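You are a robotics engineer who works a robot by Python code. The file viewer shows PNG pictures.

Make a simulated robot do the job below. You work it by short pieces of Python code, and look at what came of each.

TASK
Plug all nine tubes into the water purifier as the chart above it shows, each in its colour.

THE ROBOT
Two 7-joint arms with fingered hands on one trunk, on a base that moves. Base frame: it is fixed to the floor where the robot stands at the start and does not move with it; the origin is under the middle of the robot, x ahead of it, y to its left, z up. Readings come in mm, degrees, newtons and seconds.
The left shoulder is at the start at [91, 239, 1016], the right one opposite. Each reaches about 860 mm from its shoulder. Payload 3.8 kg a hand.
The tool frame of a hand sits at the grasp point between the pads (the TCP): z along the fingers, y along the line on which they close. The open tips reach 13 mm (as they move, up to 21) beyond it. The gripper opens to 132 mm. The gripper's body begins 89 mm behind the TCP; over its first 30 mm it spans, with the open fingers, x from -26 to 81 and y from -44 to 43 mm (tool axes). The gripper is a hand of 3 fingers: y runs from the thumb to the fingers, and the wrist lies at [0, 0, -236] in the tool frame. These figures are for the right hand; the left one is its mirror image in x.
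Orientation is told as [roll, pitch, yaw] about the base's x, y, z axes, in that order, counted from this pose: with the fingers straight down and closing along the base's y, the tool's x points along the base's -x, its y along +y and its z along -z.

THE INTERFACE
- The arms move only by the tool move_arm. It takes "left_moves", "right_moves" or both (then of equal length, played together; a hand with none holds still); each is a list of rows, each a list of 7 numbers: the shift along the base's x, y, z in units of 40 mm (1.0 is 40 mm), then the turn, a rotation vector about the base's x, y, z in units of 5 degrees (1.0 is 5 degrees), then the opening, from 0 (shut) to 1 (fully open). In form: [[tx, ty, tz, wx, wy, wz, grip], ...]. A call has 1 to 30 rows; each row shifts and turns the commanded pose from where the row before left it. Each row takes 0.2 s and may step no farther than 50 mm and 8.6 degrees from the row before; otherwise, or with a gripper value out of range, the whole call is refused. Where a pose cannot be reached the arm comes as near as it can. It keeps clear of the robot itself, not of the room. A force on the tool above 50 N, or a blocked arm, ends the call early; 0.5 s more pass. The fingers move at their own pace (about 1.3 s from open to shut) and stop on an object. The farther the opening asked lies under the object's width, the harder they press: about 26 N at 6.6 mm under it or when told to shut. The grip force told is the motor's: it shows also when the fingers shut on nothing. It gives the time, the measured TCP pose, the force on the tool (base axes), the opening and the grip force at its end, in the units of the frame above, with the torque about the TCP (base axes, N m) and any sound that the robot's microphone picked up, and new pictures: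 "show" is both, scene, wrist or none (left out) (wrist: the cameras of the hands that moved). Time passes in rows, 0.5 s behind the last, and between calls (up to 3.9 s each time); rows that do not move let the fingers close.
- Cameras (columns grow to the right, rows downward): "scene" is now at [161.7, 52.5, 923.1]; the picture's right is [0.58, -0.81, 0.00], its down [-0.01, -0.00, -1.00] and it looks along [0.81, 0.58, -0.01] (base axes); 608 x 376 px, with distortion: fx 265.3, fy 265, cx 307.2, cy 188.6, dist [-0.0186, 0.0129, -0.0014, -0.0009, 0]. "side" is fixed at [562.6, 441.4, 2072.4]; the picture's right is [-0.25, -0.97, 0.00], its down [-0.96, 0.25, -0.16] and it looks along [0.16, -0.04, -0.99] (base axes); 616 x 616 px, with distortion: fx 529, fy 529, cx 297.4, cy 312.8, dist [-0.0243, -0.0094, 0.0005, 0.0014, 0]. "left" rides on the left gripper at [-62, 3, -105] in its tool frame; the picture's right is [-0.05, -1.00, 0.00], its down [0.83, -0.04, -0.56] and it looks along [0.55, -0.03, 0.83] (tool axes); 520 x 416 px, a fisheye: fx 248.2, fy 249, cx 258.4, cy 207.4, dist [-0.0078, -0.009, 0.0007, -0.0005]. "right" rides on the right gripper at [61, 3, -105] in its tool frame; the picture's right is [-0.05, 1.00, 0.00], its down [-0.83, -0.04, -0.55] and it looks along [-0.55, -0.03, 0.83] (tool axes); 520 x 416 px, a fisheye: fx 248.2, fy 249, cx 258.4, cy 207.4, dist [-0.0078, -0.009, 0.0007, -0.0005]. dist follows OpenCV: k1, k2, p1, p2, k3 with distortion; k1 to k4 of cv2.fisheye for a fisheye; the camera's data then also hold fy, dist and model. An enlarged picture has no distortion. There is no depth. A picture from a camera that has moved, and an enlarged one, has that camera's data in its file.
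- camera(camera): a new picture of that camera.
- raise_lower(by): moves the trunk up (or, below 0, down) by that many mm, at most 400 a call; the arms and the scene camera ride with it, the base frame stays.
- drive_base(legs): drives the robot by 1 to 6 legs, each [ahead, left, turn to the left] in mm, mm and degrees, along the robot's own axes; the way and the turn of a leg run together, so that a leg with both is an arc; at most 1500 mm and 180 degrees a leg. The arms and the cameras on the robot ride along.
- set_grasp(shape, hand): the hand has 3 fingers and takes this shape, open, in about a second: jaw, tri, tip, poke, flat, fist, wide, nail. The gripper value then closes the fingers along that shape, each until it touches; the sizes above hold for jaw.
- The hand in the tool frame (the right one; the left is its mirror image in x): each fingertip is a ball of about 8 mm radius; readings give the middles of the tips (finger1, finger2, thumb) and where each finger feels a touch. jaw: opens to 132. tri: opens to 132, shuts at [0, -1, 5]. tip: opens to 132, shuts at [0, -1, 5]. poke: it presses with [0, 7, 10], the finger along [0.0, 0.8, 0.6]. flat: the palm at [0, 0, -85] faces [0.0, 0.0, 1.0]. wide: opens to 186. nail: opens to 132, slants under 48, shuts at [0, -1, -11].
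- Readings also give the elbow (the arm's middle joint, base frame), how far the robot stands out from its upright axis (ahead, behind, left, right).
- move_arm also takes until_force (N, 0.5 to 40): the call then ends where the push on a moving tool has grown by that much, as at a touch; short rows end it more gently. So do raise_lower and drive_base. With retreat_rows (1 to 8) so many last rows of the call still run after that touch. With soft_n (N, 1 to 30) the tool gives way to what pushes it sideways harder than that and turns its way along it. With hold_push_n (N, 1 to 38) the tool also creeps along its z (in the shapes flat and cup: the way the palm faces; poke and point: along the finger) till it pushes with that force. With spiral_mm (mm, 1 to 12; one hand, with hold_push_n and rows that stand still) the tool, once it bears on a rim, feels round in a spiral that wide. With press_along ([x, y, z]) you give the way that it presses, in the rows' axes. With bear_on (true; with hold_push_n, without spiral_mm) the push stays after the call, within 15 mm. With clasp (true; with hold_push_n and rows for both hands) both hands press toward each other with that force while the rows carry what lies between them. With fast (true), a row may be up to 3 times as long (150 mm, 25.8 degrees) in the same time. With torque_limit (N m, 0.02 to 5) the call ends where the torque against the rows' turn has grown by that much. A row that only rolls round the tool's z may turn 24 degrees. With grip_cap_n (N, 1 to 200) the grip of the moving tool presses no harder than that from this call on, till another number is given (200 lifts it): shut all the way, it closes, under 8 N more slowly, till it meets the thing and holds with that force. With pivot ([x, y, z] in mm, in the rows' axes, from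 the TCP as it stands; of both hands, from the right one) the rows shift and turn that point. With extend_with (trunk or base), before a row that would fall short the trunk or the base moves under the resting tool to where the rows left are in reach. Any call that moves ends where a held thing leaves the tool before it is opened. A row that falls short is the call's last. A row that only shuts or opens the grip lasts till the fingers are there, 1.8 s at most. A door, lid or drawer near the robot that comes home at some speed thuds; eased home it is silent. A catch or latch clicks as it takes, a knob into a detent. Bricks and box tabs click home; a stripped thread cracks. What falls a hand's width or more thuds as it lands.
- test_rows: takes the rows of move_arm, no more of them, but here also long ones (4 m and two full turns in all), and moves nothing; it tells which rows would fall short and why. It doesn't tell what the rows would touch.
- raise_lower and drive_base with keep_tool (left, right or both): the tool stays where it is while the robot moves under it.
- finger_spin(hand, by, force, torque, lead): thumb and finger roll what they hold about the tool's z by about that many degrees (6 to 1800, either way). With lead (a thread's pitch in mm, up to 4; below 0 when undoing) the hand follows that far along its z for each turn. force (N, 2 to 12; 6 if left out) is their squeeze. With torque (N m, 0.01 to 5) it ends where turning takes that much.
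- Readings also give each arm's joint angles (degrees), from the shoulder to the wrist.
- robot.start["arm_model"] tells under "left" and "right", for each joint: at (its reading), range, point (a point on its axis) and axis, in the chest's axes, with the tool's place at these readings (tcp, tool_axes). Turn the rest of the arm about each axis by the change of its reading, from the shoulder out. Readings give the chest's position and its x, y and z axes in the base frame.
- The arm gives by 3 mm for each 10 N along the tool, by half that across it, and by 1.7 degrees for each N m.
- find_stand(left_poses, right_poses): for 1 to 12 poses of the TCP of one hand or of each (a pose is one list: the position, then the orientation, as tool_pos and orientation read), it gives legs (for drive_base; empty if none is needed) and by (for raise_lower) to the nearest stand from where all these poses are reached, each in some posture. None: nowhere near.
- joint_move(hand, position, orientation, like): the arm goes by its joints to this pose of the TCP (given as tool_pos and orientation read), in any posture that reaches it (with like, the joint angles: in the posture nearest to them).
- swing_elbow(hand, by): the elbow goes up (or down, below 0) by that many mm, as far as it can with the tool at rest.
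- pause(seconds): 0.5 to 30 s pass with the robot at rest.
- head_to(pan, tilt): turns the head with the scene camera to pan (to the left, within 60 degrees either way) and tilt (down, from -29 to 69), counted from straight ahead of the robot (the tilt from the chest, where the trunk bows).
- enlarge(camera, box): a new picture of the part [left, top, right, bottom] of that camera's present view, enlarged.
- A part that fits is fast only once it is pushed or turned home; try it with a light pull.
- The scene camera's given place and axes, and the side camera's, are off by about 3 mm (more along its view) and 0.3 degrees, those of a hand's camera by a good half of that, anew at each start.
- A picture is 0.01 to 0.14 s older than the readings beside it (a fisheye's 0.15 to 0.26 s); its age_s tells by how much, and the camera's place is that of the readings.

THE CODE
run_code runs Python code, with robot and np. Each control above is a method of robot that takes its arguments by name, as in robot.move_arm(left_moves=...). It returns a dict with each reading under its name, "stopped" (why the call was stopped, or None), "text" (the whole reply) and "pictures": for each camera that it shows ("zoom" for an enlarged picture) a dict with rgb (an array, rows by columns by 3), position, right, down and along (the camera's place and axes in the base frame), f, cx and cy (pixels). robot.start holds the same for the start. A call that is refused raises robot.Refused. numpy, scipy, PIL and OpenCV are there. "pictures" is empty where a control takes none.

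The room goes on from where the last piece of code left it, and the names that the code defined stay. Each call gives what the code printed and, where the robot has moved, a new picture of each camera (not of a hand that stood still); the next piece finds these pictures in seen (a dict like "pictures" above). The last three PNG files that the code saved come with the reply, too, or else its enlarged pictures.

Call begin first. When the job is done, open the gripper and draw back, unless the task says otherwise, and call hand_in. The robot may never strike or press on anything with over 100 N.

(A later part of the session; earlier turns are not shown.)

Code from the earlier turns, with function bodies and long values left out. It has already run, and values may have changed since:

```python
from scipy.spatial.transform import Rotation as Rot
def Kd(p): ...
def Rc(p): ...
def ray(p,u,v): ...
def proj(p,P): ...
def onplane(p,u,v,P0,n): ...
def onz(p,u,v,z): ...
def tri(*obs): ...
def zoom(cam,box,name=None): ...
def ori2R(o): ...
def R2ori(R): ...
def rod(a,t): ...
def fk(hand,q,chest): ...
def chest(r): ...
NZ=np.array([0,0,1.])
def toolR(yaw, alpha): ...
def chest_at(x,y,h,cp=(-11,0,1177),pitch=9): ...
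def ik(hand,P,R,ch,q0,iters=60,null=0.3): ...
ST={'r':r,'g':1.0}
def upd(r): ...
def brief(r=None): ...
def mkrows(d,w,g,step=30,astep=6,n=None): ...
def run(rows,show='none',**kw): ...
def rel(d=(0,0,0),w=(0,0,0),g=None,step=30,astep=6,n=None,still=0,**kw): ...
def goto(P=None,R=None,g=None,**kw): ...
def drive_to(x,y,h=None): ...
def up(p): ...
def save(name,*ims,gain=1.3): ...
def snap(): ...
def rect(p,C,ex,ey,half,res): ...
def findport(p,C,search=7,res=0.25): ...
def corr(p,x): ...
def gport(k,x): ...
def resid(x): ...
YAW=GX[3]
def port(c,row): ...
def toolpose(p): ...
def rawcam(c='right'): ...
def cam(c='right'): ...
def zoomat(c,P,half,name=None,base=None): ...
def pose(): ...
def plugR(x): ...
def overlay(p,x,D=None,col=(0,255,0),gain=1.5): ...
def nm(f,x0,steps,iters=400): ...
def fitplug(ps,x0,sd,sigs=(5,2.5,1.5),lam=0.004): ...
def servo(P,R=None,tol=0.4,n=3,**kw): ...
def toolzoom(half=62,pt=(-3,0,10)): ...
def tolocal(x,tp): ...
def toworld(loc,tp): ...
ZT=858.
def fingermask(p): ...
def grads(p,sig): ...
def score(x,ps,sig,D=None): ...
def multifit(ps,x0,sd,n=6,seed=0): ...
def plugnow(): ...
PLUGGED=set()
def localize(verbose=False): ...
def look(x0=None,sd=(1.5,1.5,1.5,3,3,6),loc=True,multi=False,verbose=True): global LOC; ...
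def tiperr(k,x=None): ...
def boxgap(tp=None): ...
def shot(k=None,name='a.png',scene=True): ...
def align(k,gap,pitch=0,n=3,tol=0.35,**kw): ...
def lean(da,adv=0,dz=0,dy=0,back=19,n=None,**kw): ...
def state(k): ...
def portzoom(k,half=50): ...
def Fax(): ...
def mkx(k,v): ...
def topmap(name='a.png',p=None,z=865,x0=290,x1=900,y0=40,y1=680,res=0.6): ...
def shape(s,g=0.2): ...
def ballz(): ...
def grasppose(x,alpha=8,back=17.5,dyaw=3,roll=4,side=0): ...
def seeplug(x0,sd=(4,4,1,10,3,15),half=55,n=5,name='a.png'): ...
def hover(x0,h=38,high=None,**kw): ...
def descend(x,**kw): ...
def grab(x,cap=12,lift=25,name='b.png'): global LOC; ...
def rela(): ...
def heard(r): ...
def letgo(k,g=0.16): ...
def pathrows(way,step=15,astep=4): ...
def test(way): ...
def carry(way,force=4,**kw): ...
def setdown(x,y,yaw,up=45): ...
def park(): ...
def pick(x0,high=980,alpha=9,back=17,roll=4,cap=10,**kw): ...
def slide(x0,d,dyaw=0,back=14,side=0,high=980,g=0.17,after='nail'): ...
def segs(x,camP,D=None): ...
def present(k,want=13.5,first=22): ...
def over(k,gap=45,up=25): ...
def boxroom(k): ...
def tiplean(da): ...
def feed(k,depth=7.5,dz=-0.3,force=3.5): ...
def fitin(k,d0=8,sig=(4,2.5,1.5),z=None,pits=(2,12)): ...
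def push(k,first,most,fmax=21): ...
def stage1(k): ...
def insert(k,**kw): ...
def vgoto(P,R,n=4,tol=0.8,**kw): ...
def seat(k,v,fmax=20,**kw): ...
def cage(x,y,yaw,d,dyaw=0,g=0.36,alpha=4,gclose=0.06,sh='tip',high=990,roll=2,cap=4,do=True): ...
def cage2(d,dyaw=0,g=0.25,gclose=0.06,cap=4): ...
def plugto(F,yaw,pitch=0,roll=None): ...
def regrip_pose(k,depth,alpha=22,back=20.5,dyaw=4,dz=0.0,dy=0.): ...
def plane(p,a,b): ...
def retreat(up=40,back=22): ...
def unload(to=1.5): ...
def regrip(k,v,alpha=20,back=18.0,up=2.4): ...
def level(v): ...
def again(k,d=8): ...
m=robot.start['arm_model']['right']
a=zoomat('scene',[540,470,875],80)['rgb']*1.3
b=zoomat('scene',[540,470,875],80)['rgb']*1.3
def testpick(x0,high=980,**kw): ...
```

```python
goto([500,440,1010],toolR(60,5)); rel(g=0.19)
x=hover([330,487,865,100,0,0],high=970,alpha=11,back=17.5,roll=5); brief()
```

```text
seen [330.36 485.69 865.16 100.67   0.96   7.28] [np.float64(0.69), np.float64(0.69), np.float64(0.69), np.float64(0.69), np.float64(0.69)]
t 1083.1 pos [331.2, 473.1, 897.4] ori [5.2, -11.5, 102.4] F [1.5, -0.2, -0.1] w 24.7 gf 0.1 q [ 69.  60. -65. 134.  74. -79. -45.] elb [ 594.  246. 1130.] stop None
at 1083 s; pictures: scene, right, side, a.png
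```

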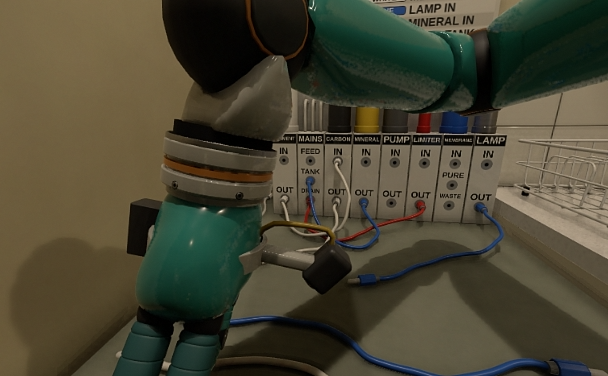

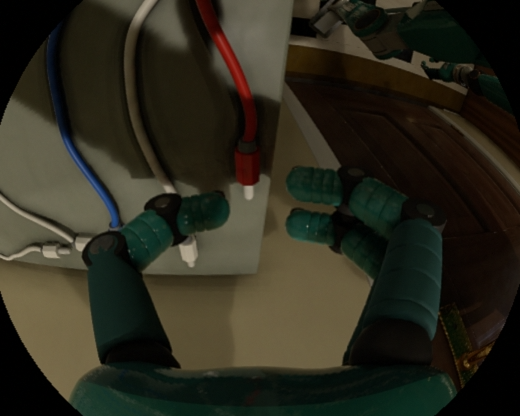

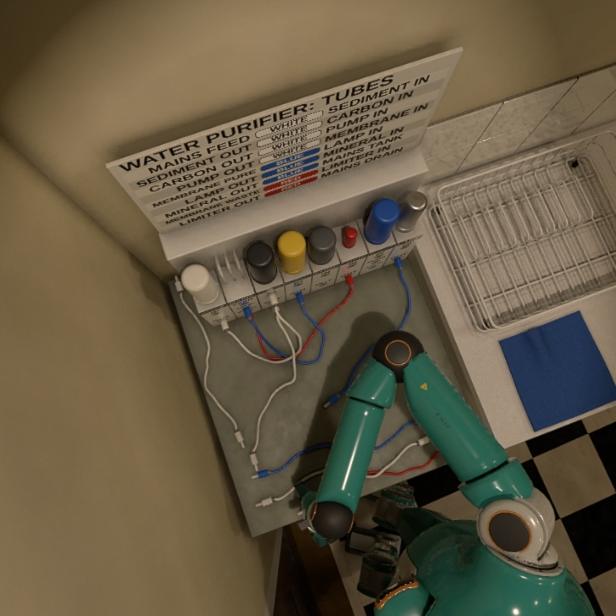

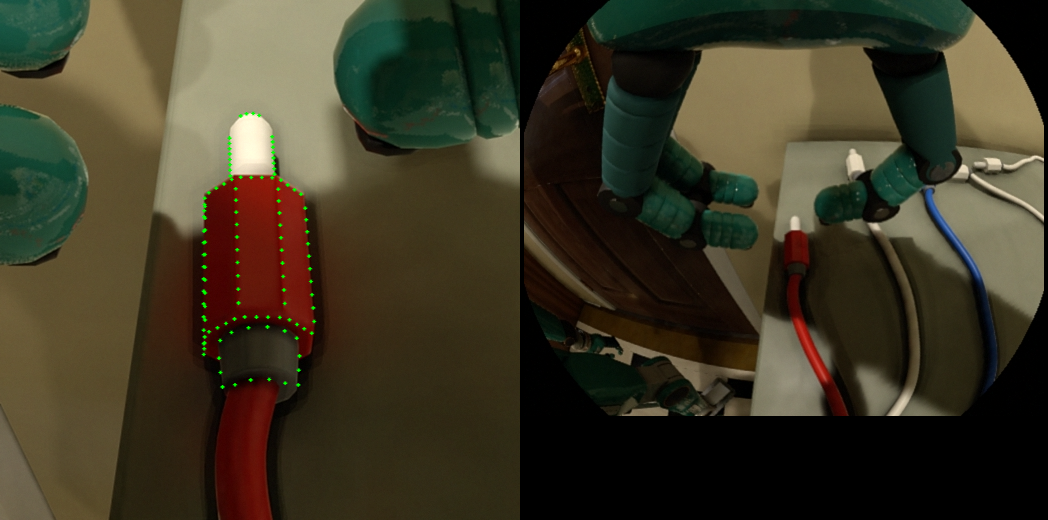

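```python
x=descend(x,alpha=11,back=17.5,roll=5); grab(x,cap=10,lift=22); brief()
```

```text
seen [330.12 485.76 865.84  99.93   0.72   8.83] [np.float64(0.65), np.float64(0.65)]
STOPPED stopped in row 6 (right hand): the force on the tool changed by as much as was asked; the commanded pose now lies on the row's line, as far along as the tool got
down: off [-1.05  2.48  0.89] [None, None, [6.2, -23.9, -4.6]]
w 9.3 gf 9.8 [[12.6, 11.9, -11.1], [-12.0, 11.6, -10.8], [-0.4, -14.5, -12.2]] [[10.4, 6.2, -8.2], [-10.8, 4.9, -9.4], [0.3, -8.2, -12.0]]
plug [329.72 483.87 865.25 100.06   0.77   7.37] score 0.56 loc [-12.26  -1.41  -4.05] rel alpha 10.2 rel yaw -3.4
w 8.3 [[9.0, 6.9, -9.9], [-11.4, 4.9, -9.2], [-0.3, -7.8, -11.0]] None
plug [329.29 484.27 885.84 100.52   0.26   7.41] score 0.58 loc [-12.43  -1.29  -3.67] rel alpha 10.8 rel yaw -2.8
t 1090.2 pos [329.4, 473.5, 879.5] ori [5.1, -11.4, 102.4] F [0.6, 0.2, 0.0] w 8.3 gf 10.1 q [ 67.  59. -66. 133.  71. -78. -46.] elb [ 596.  248. 1119.] stop None
   > right_touch: [[9.0, 6.9, -9.9], [-11.4, 4.9, -9.2], [-0.3, -7.8, -11.0]]
at 1090 s; pictures: scene, right, side, b.png
```

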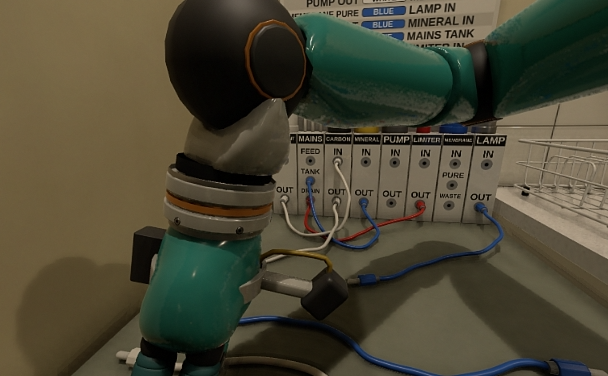

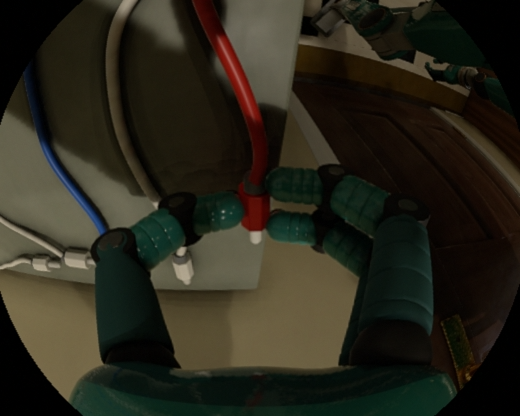

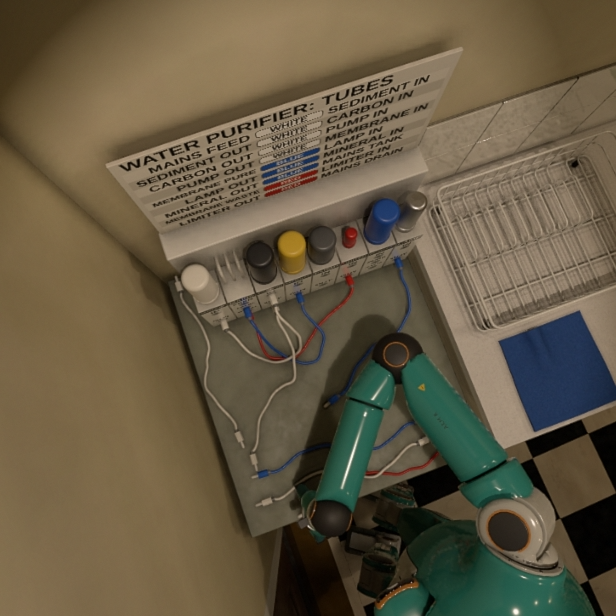

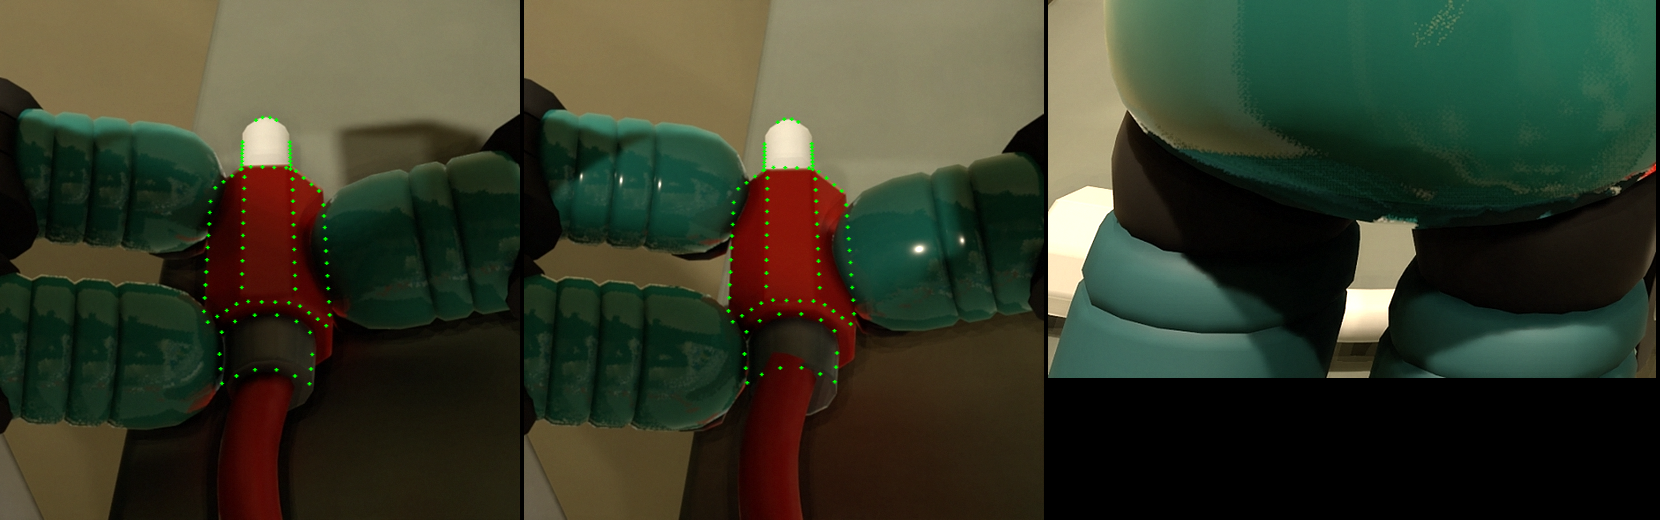

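```python
carry([[350,480,925,95],[430,450,975,70],[520,400,990,40]],step=12)
save('a.png',zoomat('side',[430,330,865],150)['rgb'],gain=1.3); brief()
```

```text
carried to [518.87 401.58 987.95  40.09  -0.22   1.75] w 8.9 q [ 67.  92. -52. 136.  87. -84. -10.] None
t 1100.0 pos [509.8, 395.0, 983.3] ori [-0.6, -10.6, 43.0] F [-0.5, -0.7, 0.6] w 8.9 gf 10.0 q [ 67.  92. -52. 136.  87. -84. -10.] elb [ 608.   97. 1231.] stop None
   > right_touch: [[8.6, 5.6, -11.0], [-11.1, 5.3, -9.2], [0.4, -10.0, -9.8]]
at 1100 s; pictures: scene, right, side, a.png
```

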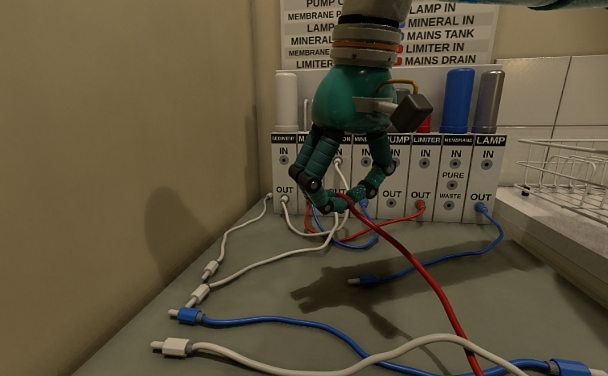

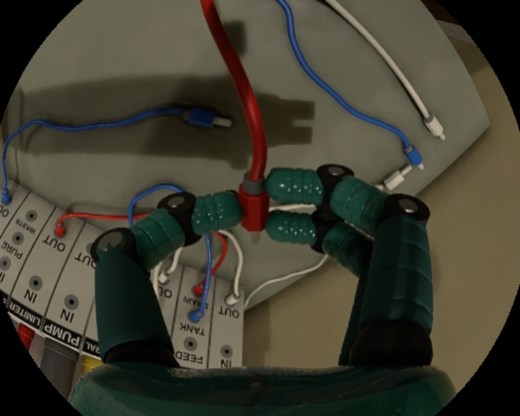

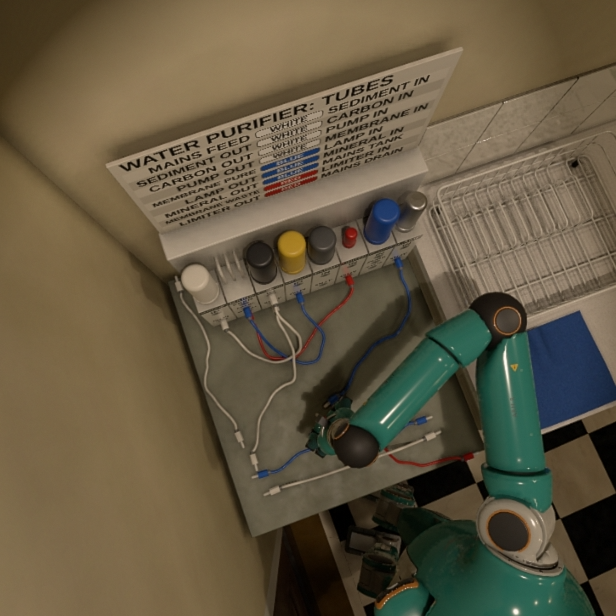

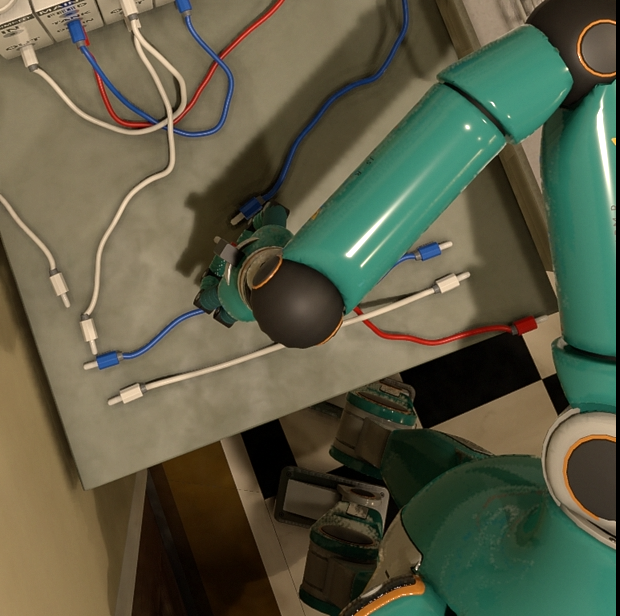

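```python
carry([[590,375,975,28],[660,320,965,15]],step=12)
save('a.png',zoomat('side',[480,300,865],150)['rgb'],gain=1.3); brief()
```

```text
carried to [660.7  320.05 966.53  14.85   0.15   1.53] w 8.4 q [ 55. 109. -56. 122.  90. -70. -14.] None
t 1108.5 pos [649.0, 317.7, 962.2] ori [-0.8, -10.8, 17.8] F [-0.3, 0.3, -0.5] w 8.4 gf 6.9 q [ 55. 109. -56. 122.  90. -70. -14.] elb [ 573.   22. 1278.] stop None
   > right_touch: [[9.7, 5.7, -10.4], [-10.6, 4.0, -8.5], [-0.1, -7.9, -10.1]]
at 1109 s; pictures: scene, right, side, a.png
```

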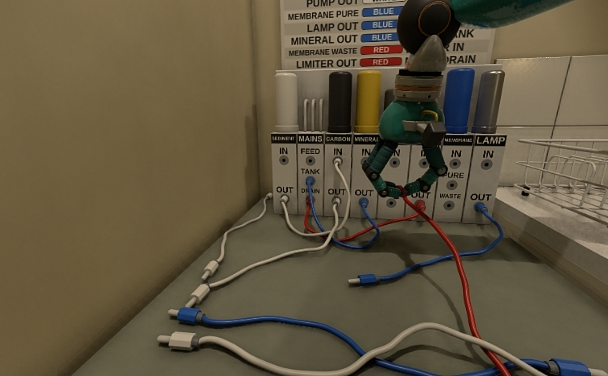

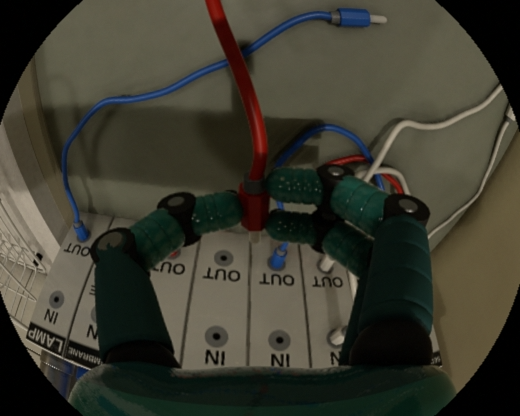

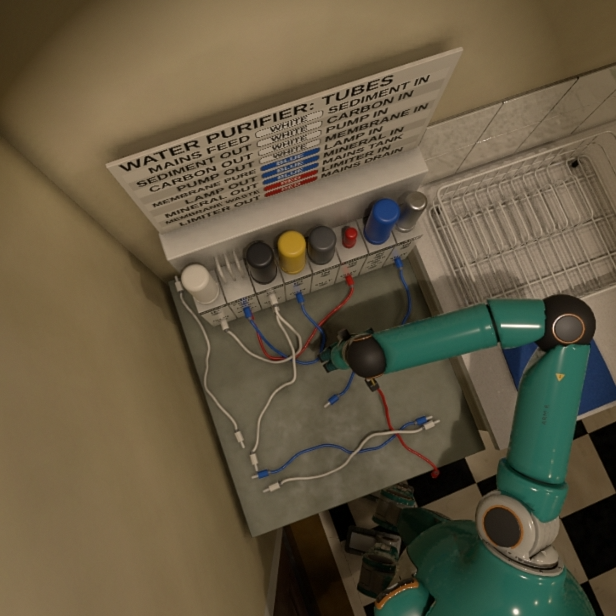

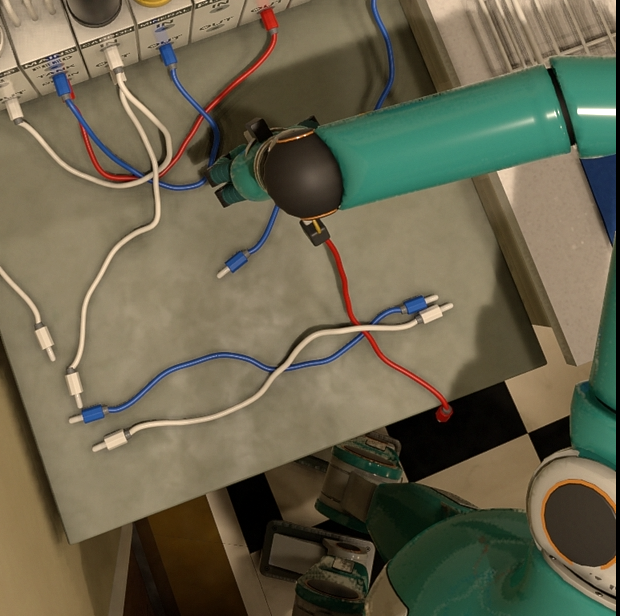

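```python
carry([[700,300,965,12],[735,265,960,8]],step=6,force=3)
look(loc=False); save('a.png',zoomat('side',[480,270,865],150)['rgb'],overlay(ST['z'],ST['x'],gain=1.3)[::-1,::-1],gain=1.3); brief()
```

```text
carried to [734.21 264.38 960.01   8.14   0.13   1.79] w 8.3 q [ 50. 115. -60. 110.  96. -62. -26.] None
plug [734.03 264.3  959.84   8.63   0.19   2.49] score 0.5 loc [-12.21  -1.34  -3.54] rel alpha 10.7 rel yaw -2.3
t 1112.8 pos [723.2, 264.6, 954.2] ori [-0.6, -11.0, 11.1] F [-0.3, 0.1, 0.1] w 8.3 gf 6.9 q [ 50. 115. -60. 110.  96. -62. -26.] elb [ 560.    8. 1298.] stop None
   > right_touch: [[8.8, 6.3, -10.2], [-10.3, 5.2, -8.0], [0.1, -7.4, -10.7]]
at 1113 s; pictures: scene, right, side, a.png
```

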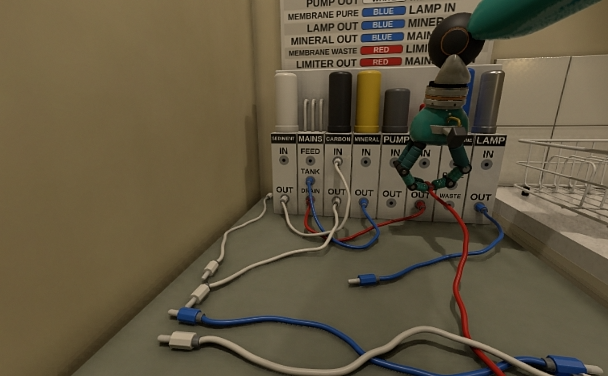

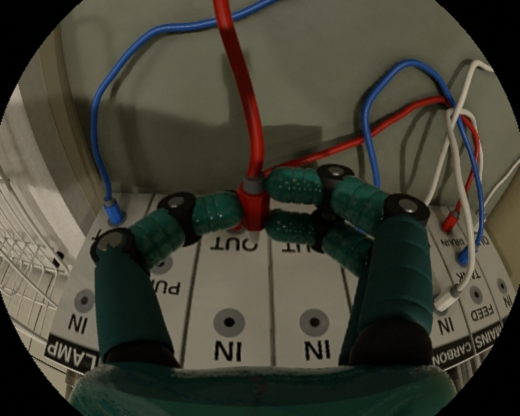

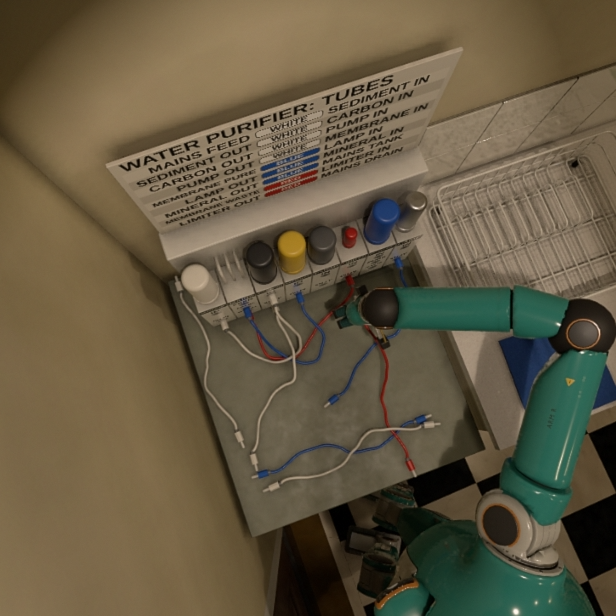

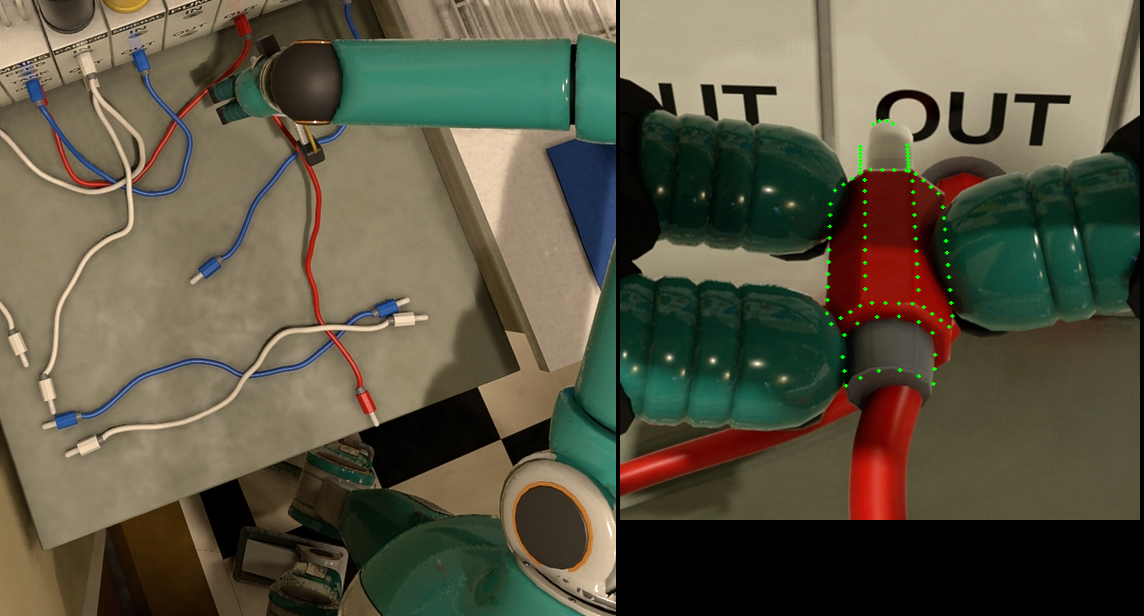

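```python
k=(6,0)
carry([[755,200,950,YAW],over(k,gap=45,up=25)],step=10)
present(k,want=15)
```

```text
carried to [767.95 194.07 922.49   5.54  -0.28   2.46] w 8.3 q [ 49. 118. -73. 104. 100. -51. -35.] None
tip [-20.64  -2.25  -0.93] yaw,pitch [5.1 6.4] box 26.0 F [0.0, 0.0, 0.4]
tip [-4.14  0.68 -1.1 ] yaw,pitch [5.6  5.41] box 7.0 F [-0.4, -0.3, -0.6]
tip [-3.83  0.23 -0.  ] yaw,pitch [5.56 5.36] box 7.1 F [-0.8, -1.1, 0.3]
rel 7.3 [-13.3   -2.28  -2.99] 9.6 score 0.64
at 1120 s; pictures: scene, right, side, a.png
```

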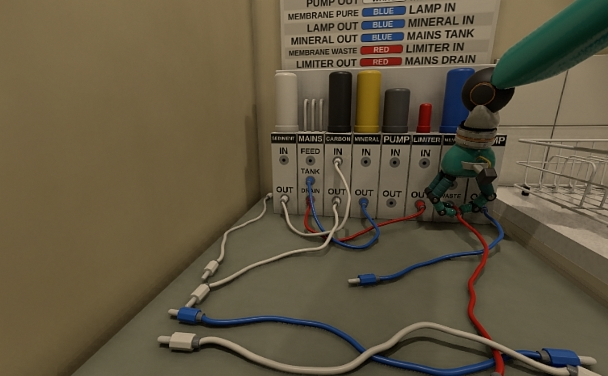

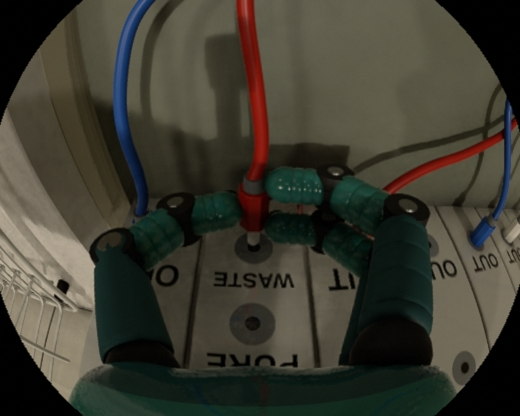

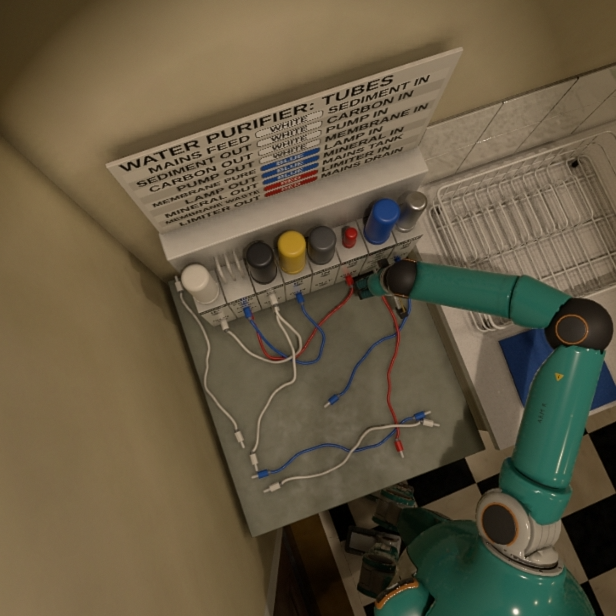

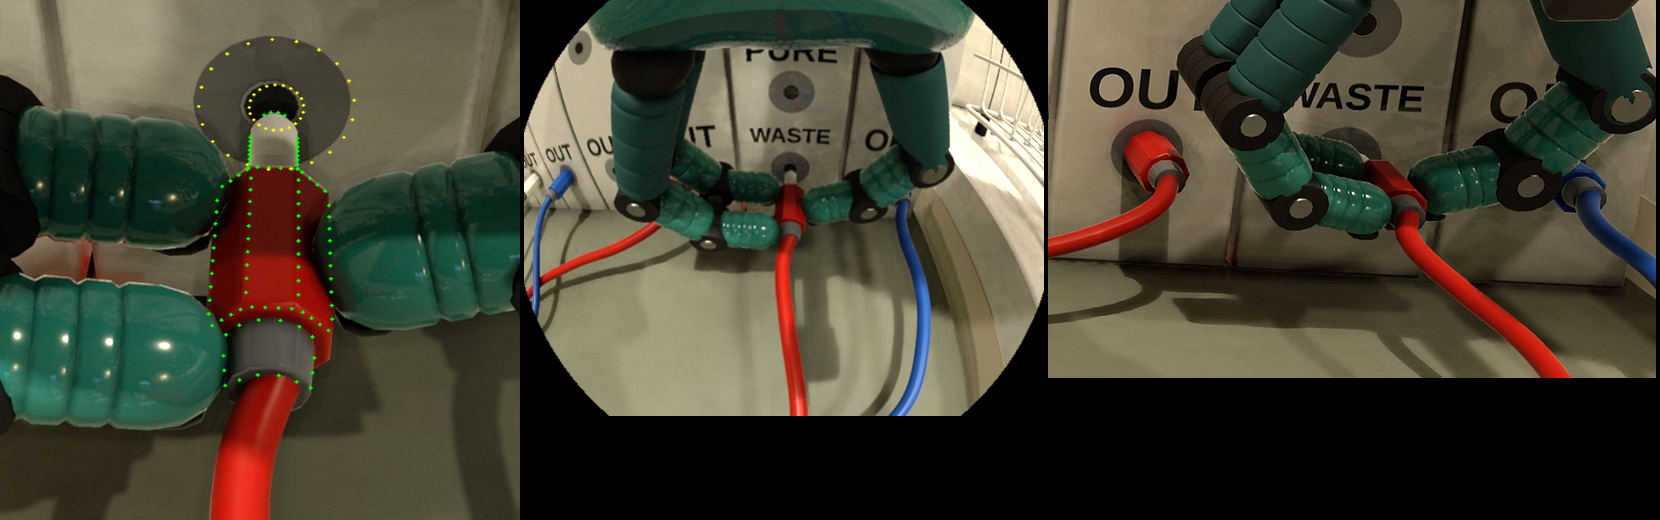

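```python
d=stage1(k); shot(k); print(d, ST['r'].get('right_touch'))
```

```text
leaned [-2.06 -1.35  1.07] 8.321385090026004
tip [ 5.49  0.37 -1.29] yaw,pitch [5.54 7.37] box 0.9 rel a 6.6 loc [-13.91  -2.33  -2.24] F [-0.39 -0.33 -0.33] w 9.2 gf 7.1 []
tip [ 6.7   0.5  -0.63] yaw,pitch [5.13 6.13] box 1.7 rel a 8.8 loc [-14.    -2.44  -1.14] F [-1.33 -0.11 -0.71] w 9.1 gf 7.0 []
tip [ 8.32  0.64 -0.45] yaw,pitch [5.29 4.49] box 0.4 rel a 10.9 loc [-13.29  -2.28  -0.93] F [-3.52 -0.89 -0.7 ] w 7.5 gf 9.7 []
8.322156067811619 [[8.9, 7.2, -9.8], [-8.9, 4.8, -6.2], [-2.2, -9.2, -7.2]]
at 1126 s; pictures: scene, right, side, a.png
```

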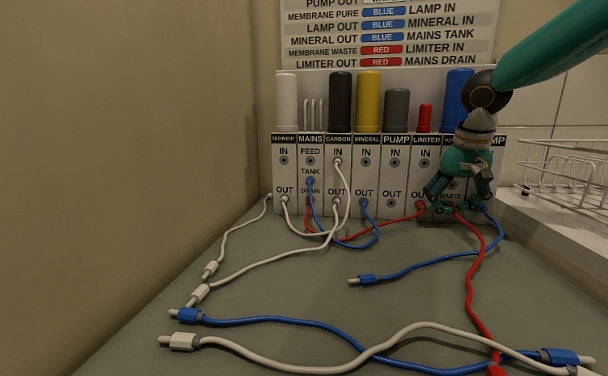

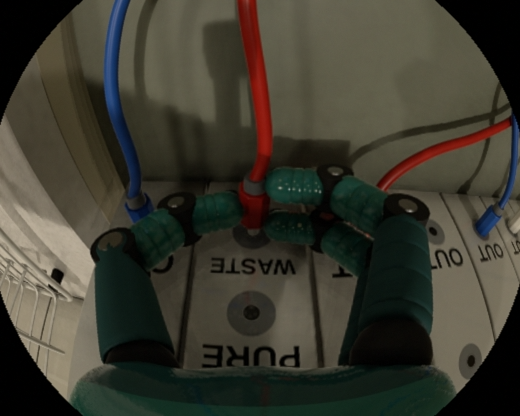

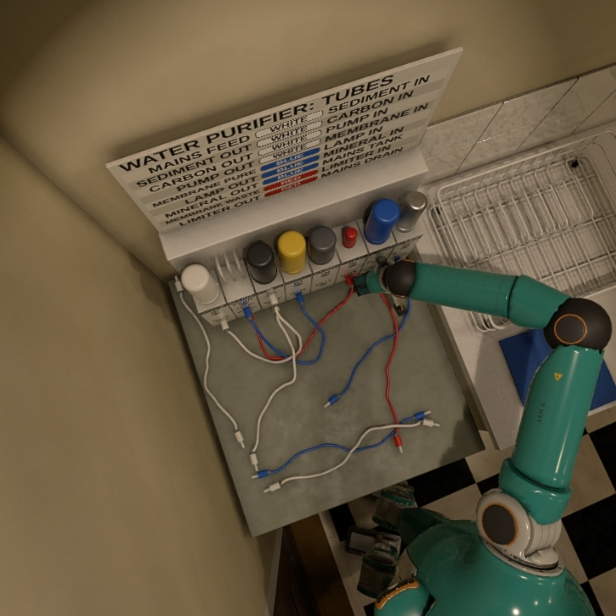

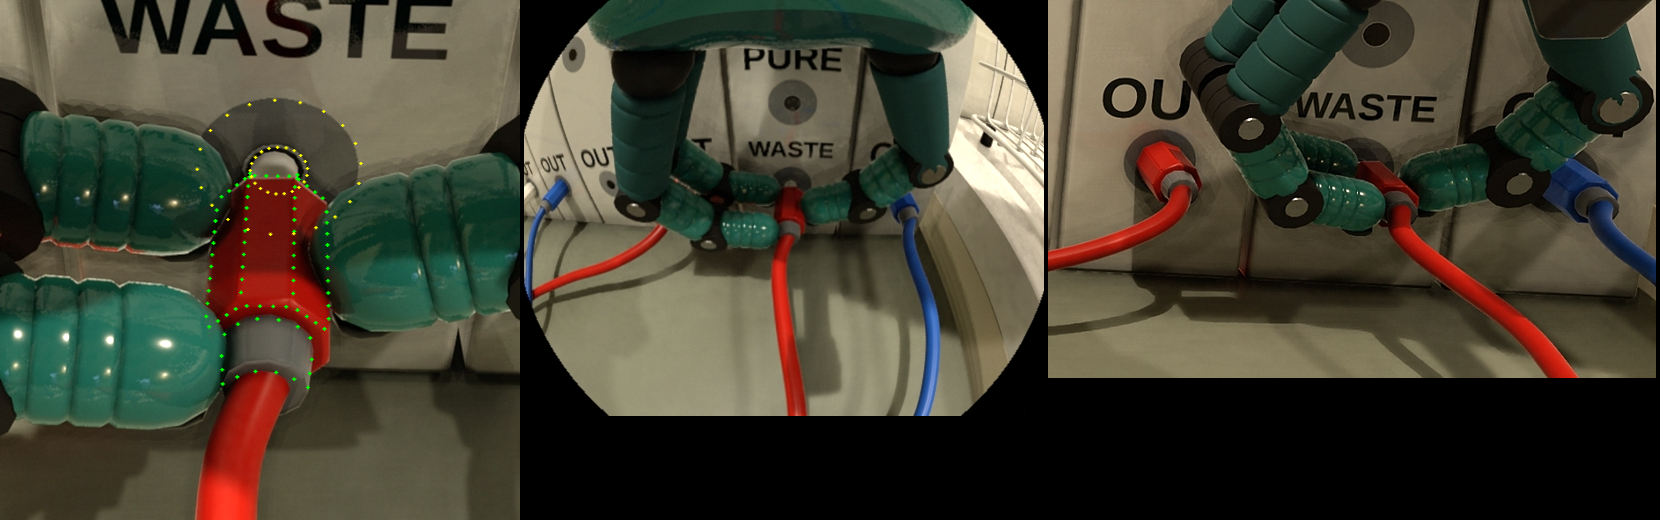

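```python
v,s=letgo(k,g=0.15); shot(k,'a.png')
if v[0]>4 and s>0.42: ok=seat(k,v); print(ok)
```

```text
free in port: depth,yaw,pitch,roll,dy,dz [ 6.25  4.35  6.12 -4.31  0.62 -0.29] 0.65
regrip err [ 0.14  0.77 -0.06]
w 8.2 [[12.0, 2.7, -11.3], [-10.9, 6.1, -9.1], [0.8, -9.4, -10.1]]
gripped [ 5.73  8.14  5.55 -0.22  0.01  0.49] 0.56
level [-0.11  1.13  2.22] [-0.48 -0.96 -0.37]
5 [-3.28 -1.88 -0.73]
halfway [11.22  5.72  2.98  0.21  0.08 -0.05] 0.56
level [-0.01  0.06  0.9 ] [-1.42 -2.15 -1.44]
6.7 [-9.17 -1.83 -1.36] []
8.2 [-10.31  -2.17   0.13] []
9.7 [-12.06  -2.56   0.3 ] []
11.2 [-10.01  -2.38  -0.14] ['heard: snap']
home [-11.88  -1.53   0.52] []
pull [ 1.74 -1.62 -0.19] []
pull [ 4.32 -0.29 -0.65] []
final [16.72  4.91 -1.45 -3.91  1.01  0.  ] 0.64
True
at 1145 s; pictures: scene, right, side, a.png, b.png
```

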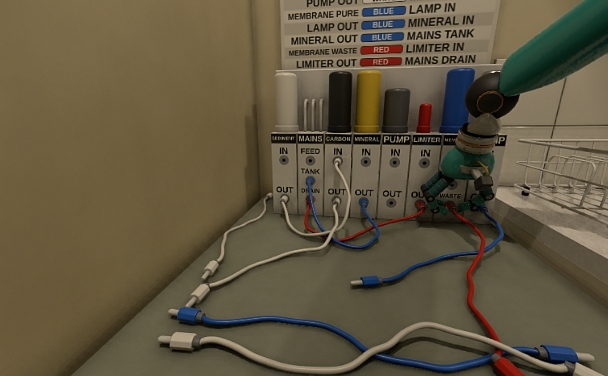

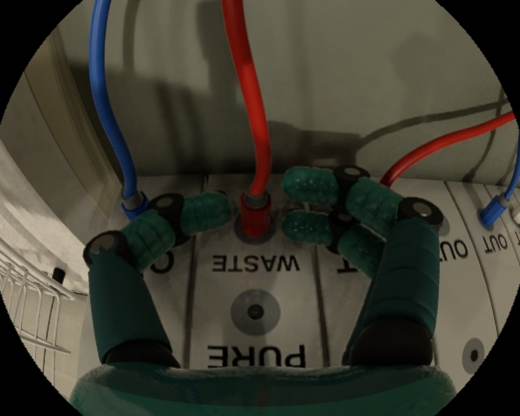

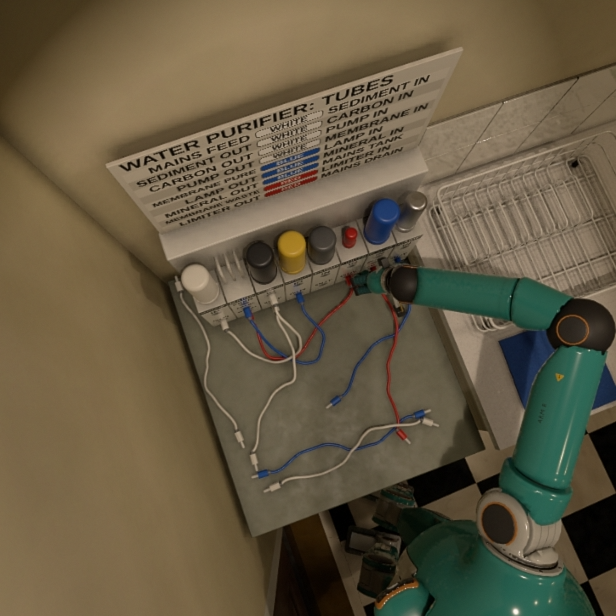

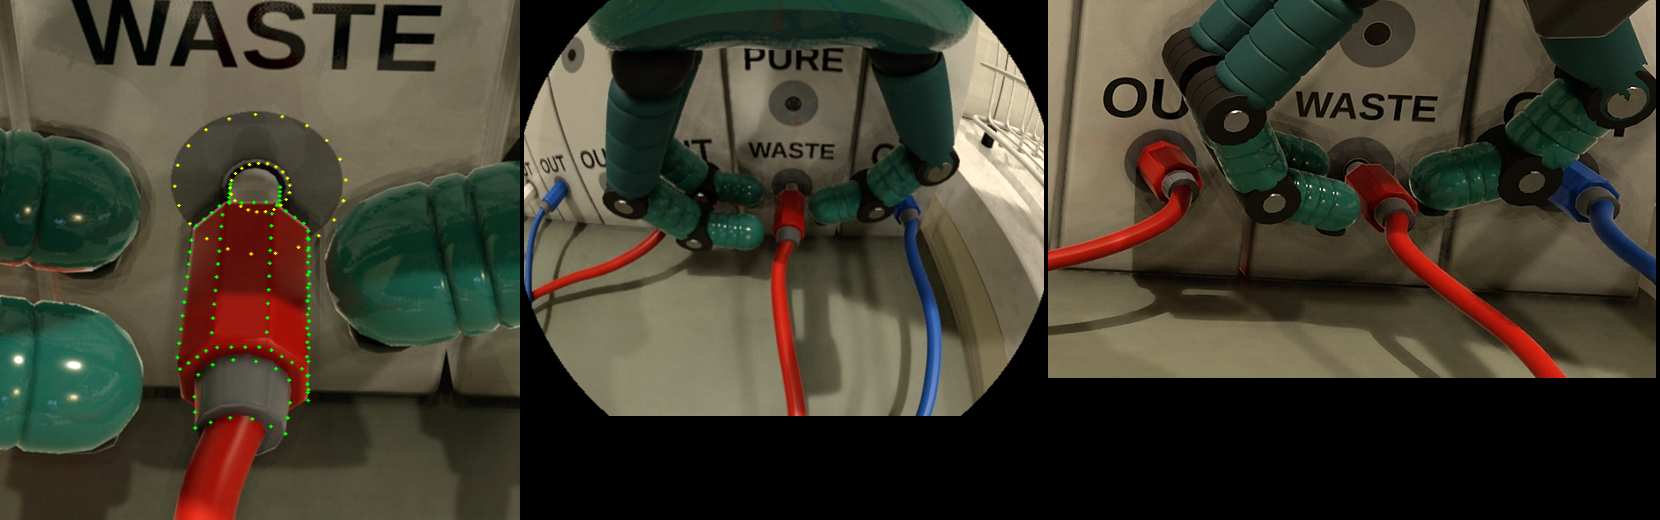

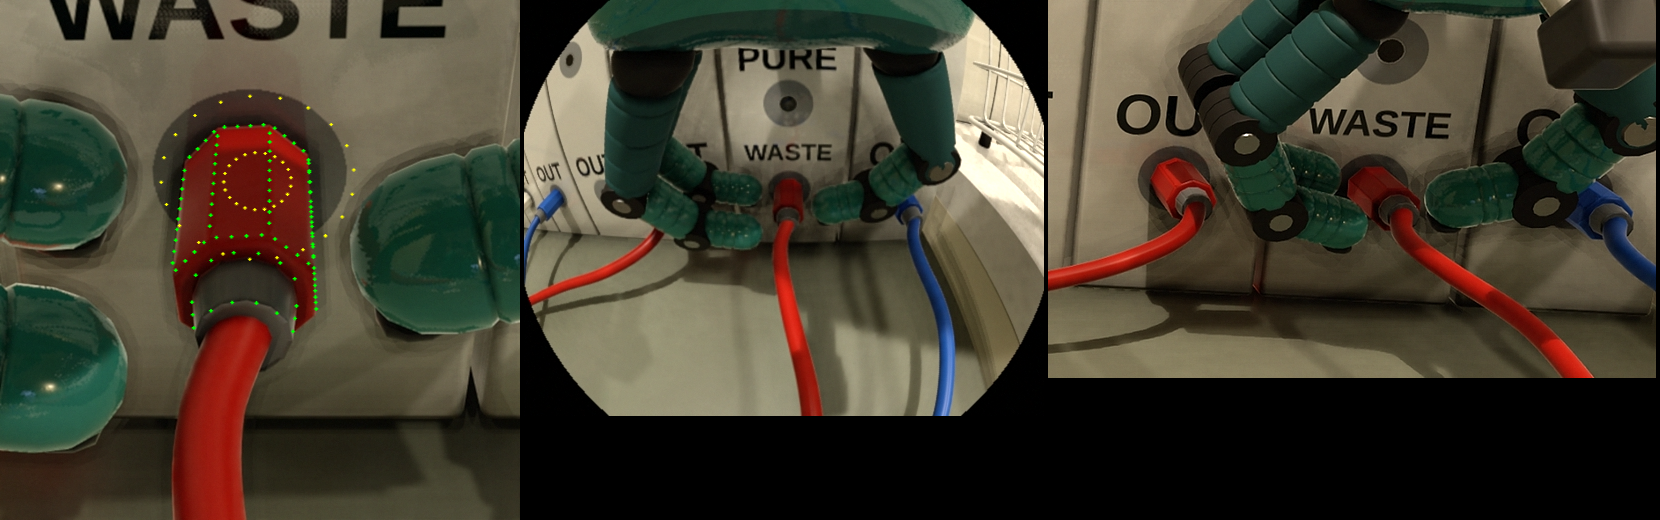

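```python
retreat(); park(); topmap('c.png'); print(PLUGGED)
```

```text
{(6, 0), (0, 0), (1, 1), (7, 0), (2, 0), (3, 0), (5, 0), (2, 2), (1, 0)}
at 1150 s; pictures: scene, right, side, c.png
```

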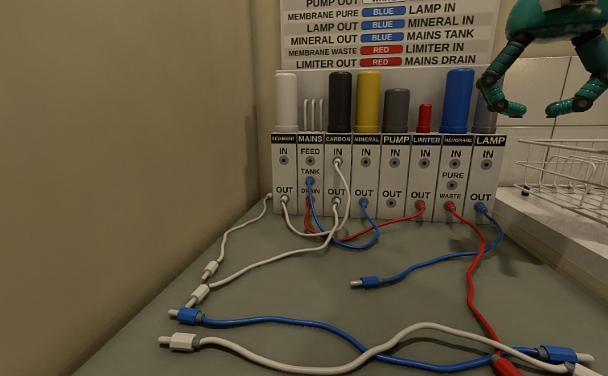

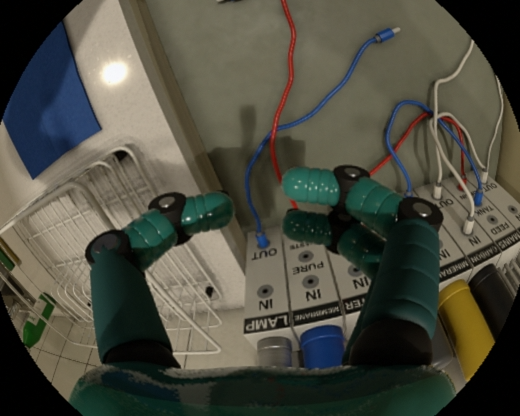

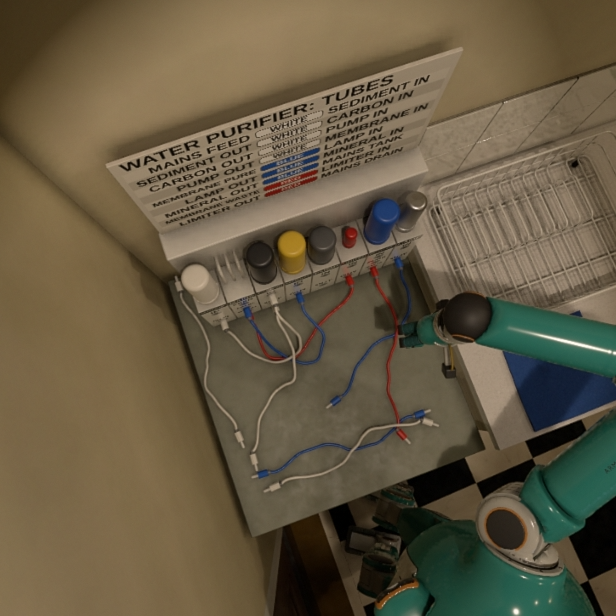

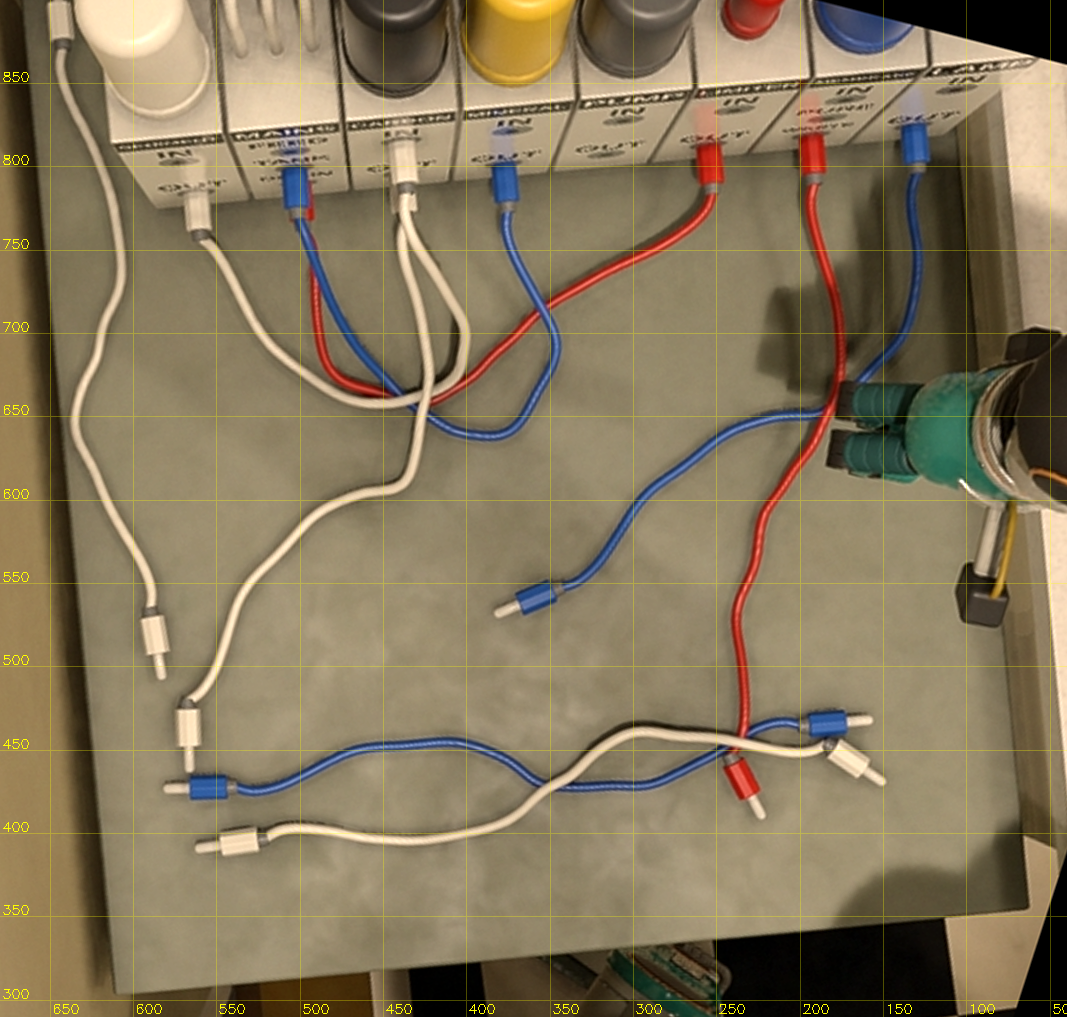

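```python
def tubegrab(x,y,yaw,high=990,g=0.17,alpha=4,roll=2):
    R=Rot.from_rotvec(np.array([np.cos(np.radians(yaw)),np.sin(np.radians(yaw)),0])*np.radians(roll)).as_matrix()@toolR(yaw,alpha)
    if pose()[0][2]>950: goto([x,min(y,560),high],R)
    shape('nail',g)
    P=np.array([x,y,ZT+10.5+17*np.sin(np.radians(alpha))])-R[:,2]*ballz()
    goto(P+NZ*25,R,step=15,until_force=4); servo(P+NZ*14,R,n=2,tol=0.8)
    z=toolzoom(80)
    r=rel([0,0,-20],n=14,until_force=2.5); print(pose()[0],r.get('right_touch'))
    r=rel(g=0.0,grip_cap_n=5,still=2,hold_push_n=2,press_along=[0,0,-1]); print(r['right_gripper_width'],r.get('right_touch'))
    z2=toolzoom(80); save('b.png',z['rgb'][::-1,::-1],z2['rgb'][::-1,::-1],gain=1.5)
def tubefree(up=45):
    rel([0,0,-10],n=5,until_force=2); rel(g=0.17,still=1); rel([0,0,up],step=15)
goto([500,400,1010],toolR(60,4))
tubegrab(398,455,84)
rel([0,0,5],n=2); rel([-30,0,0],[0,0,3],step=5,until_force=5); tubefree()
goto([480,330,1010]); park(); topmap('c.png')
```

```text
STOPPED stopped in row 13 (right hand): the force on the tool changed by as much as was asked; the commanded pose now lies on the row's line, as far along as the tool got
[398.29 454.33 856.53] [None, None, [1.9, -20.9, -2.7]]
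0.1 [[15.1, 1.5, -3.2], None, [4.1, -7.6, -1.8]]
STOPPED stopped in row 4 (right hand): the force on the tool changed by as much as was asked; the commanded pose now lies on the row's line, as far along as the tool got
at 1178 s; pictures: scene, side, b.png, c.png
```

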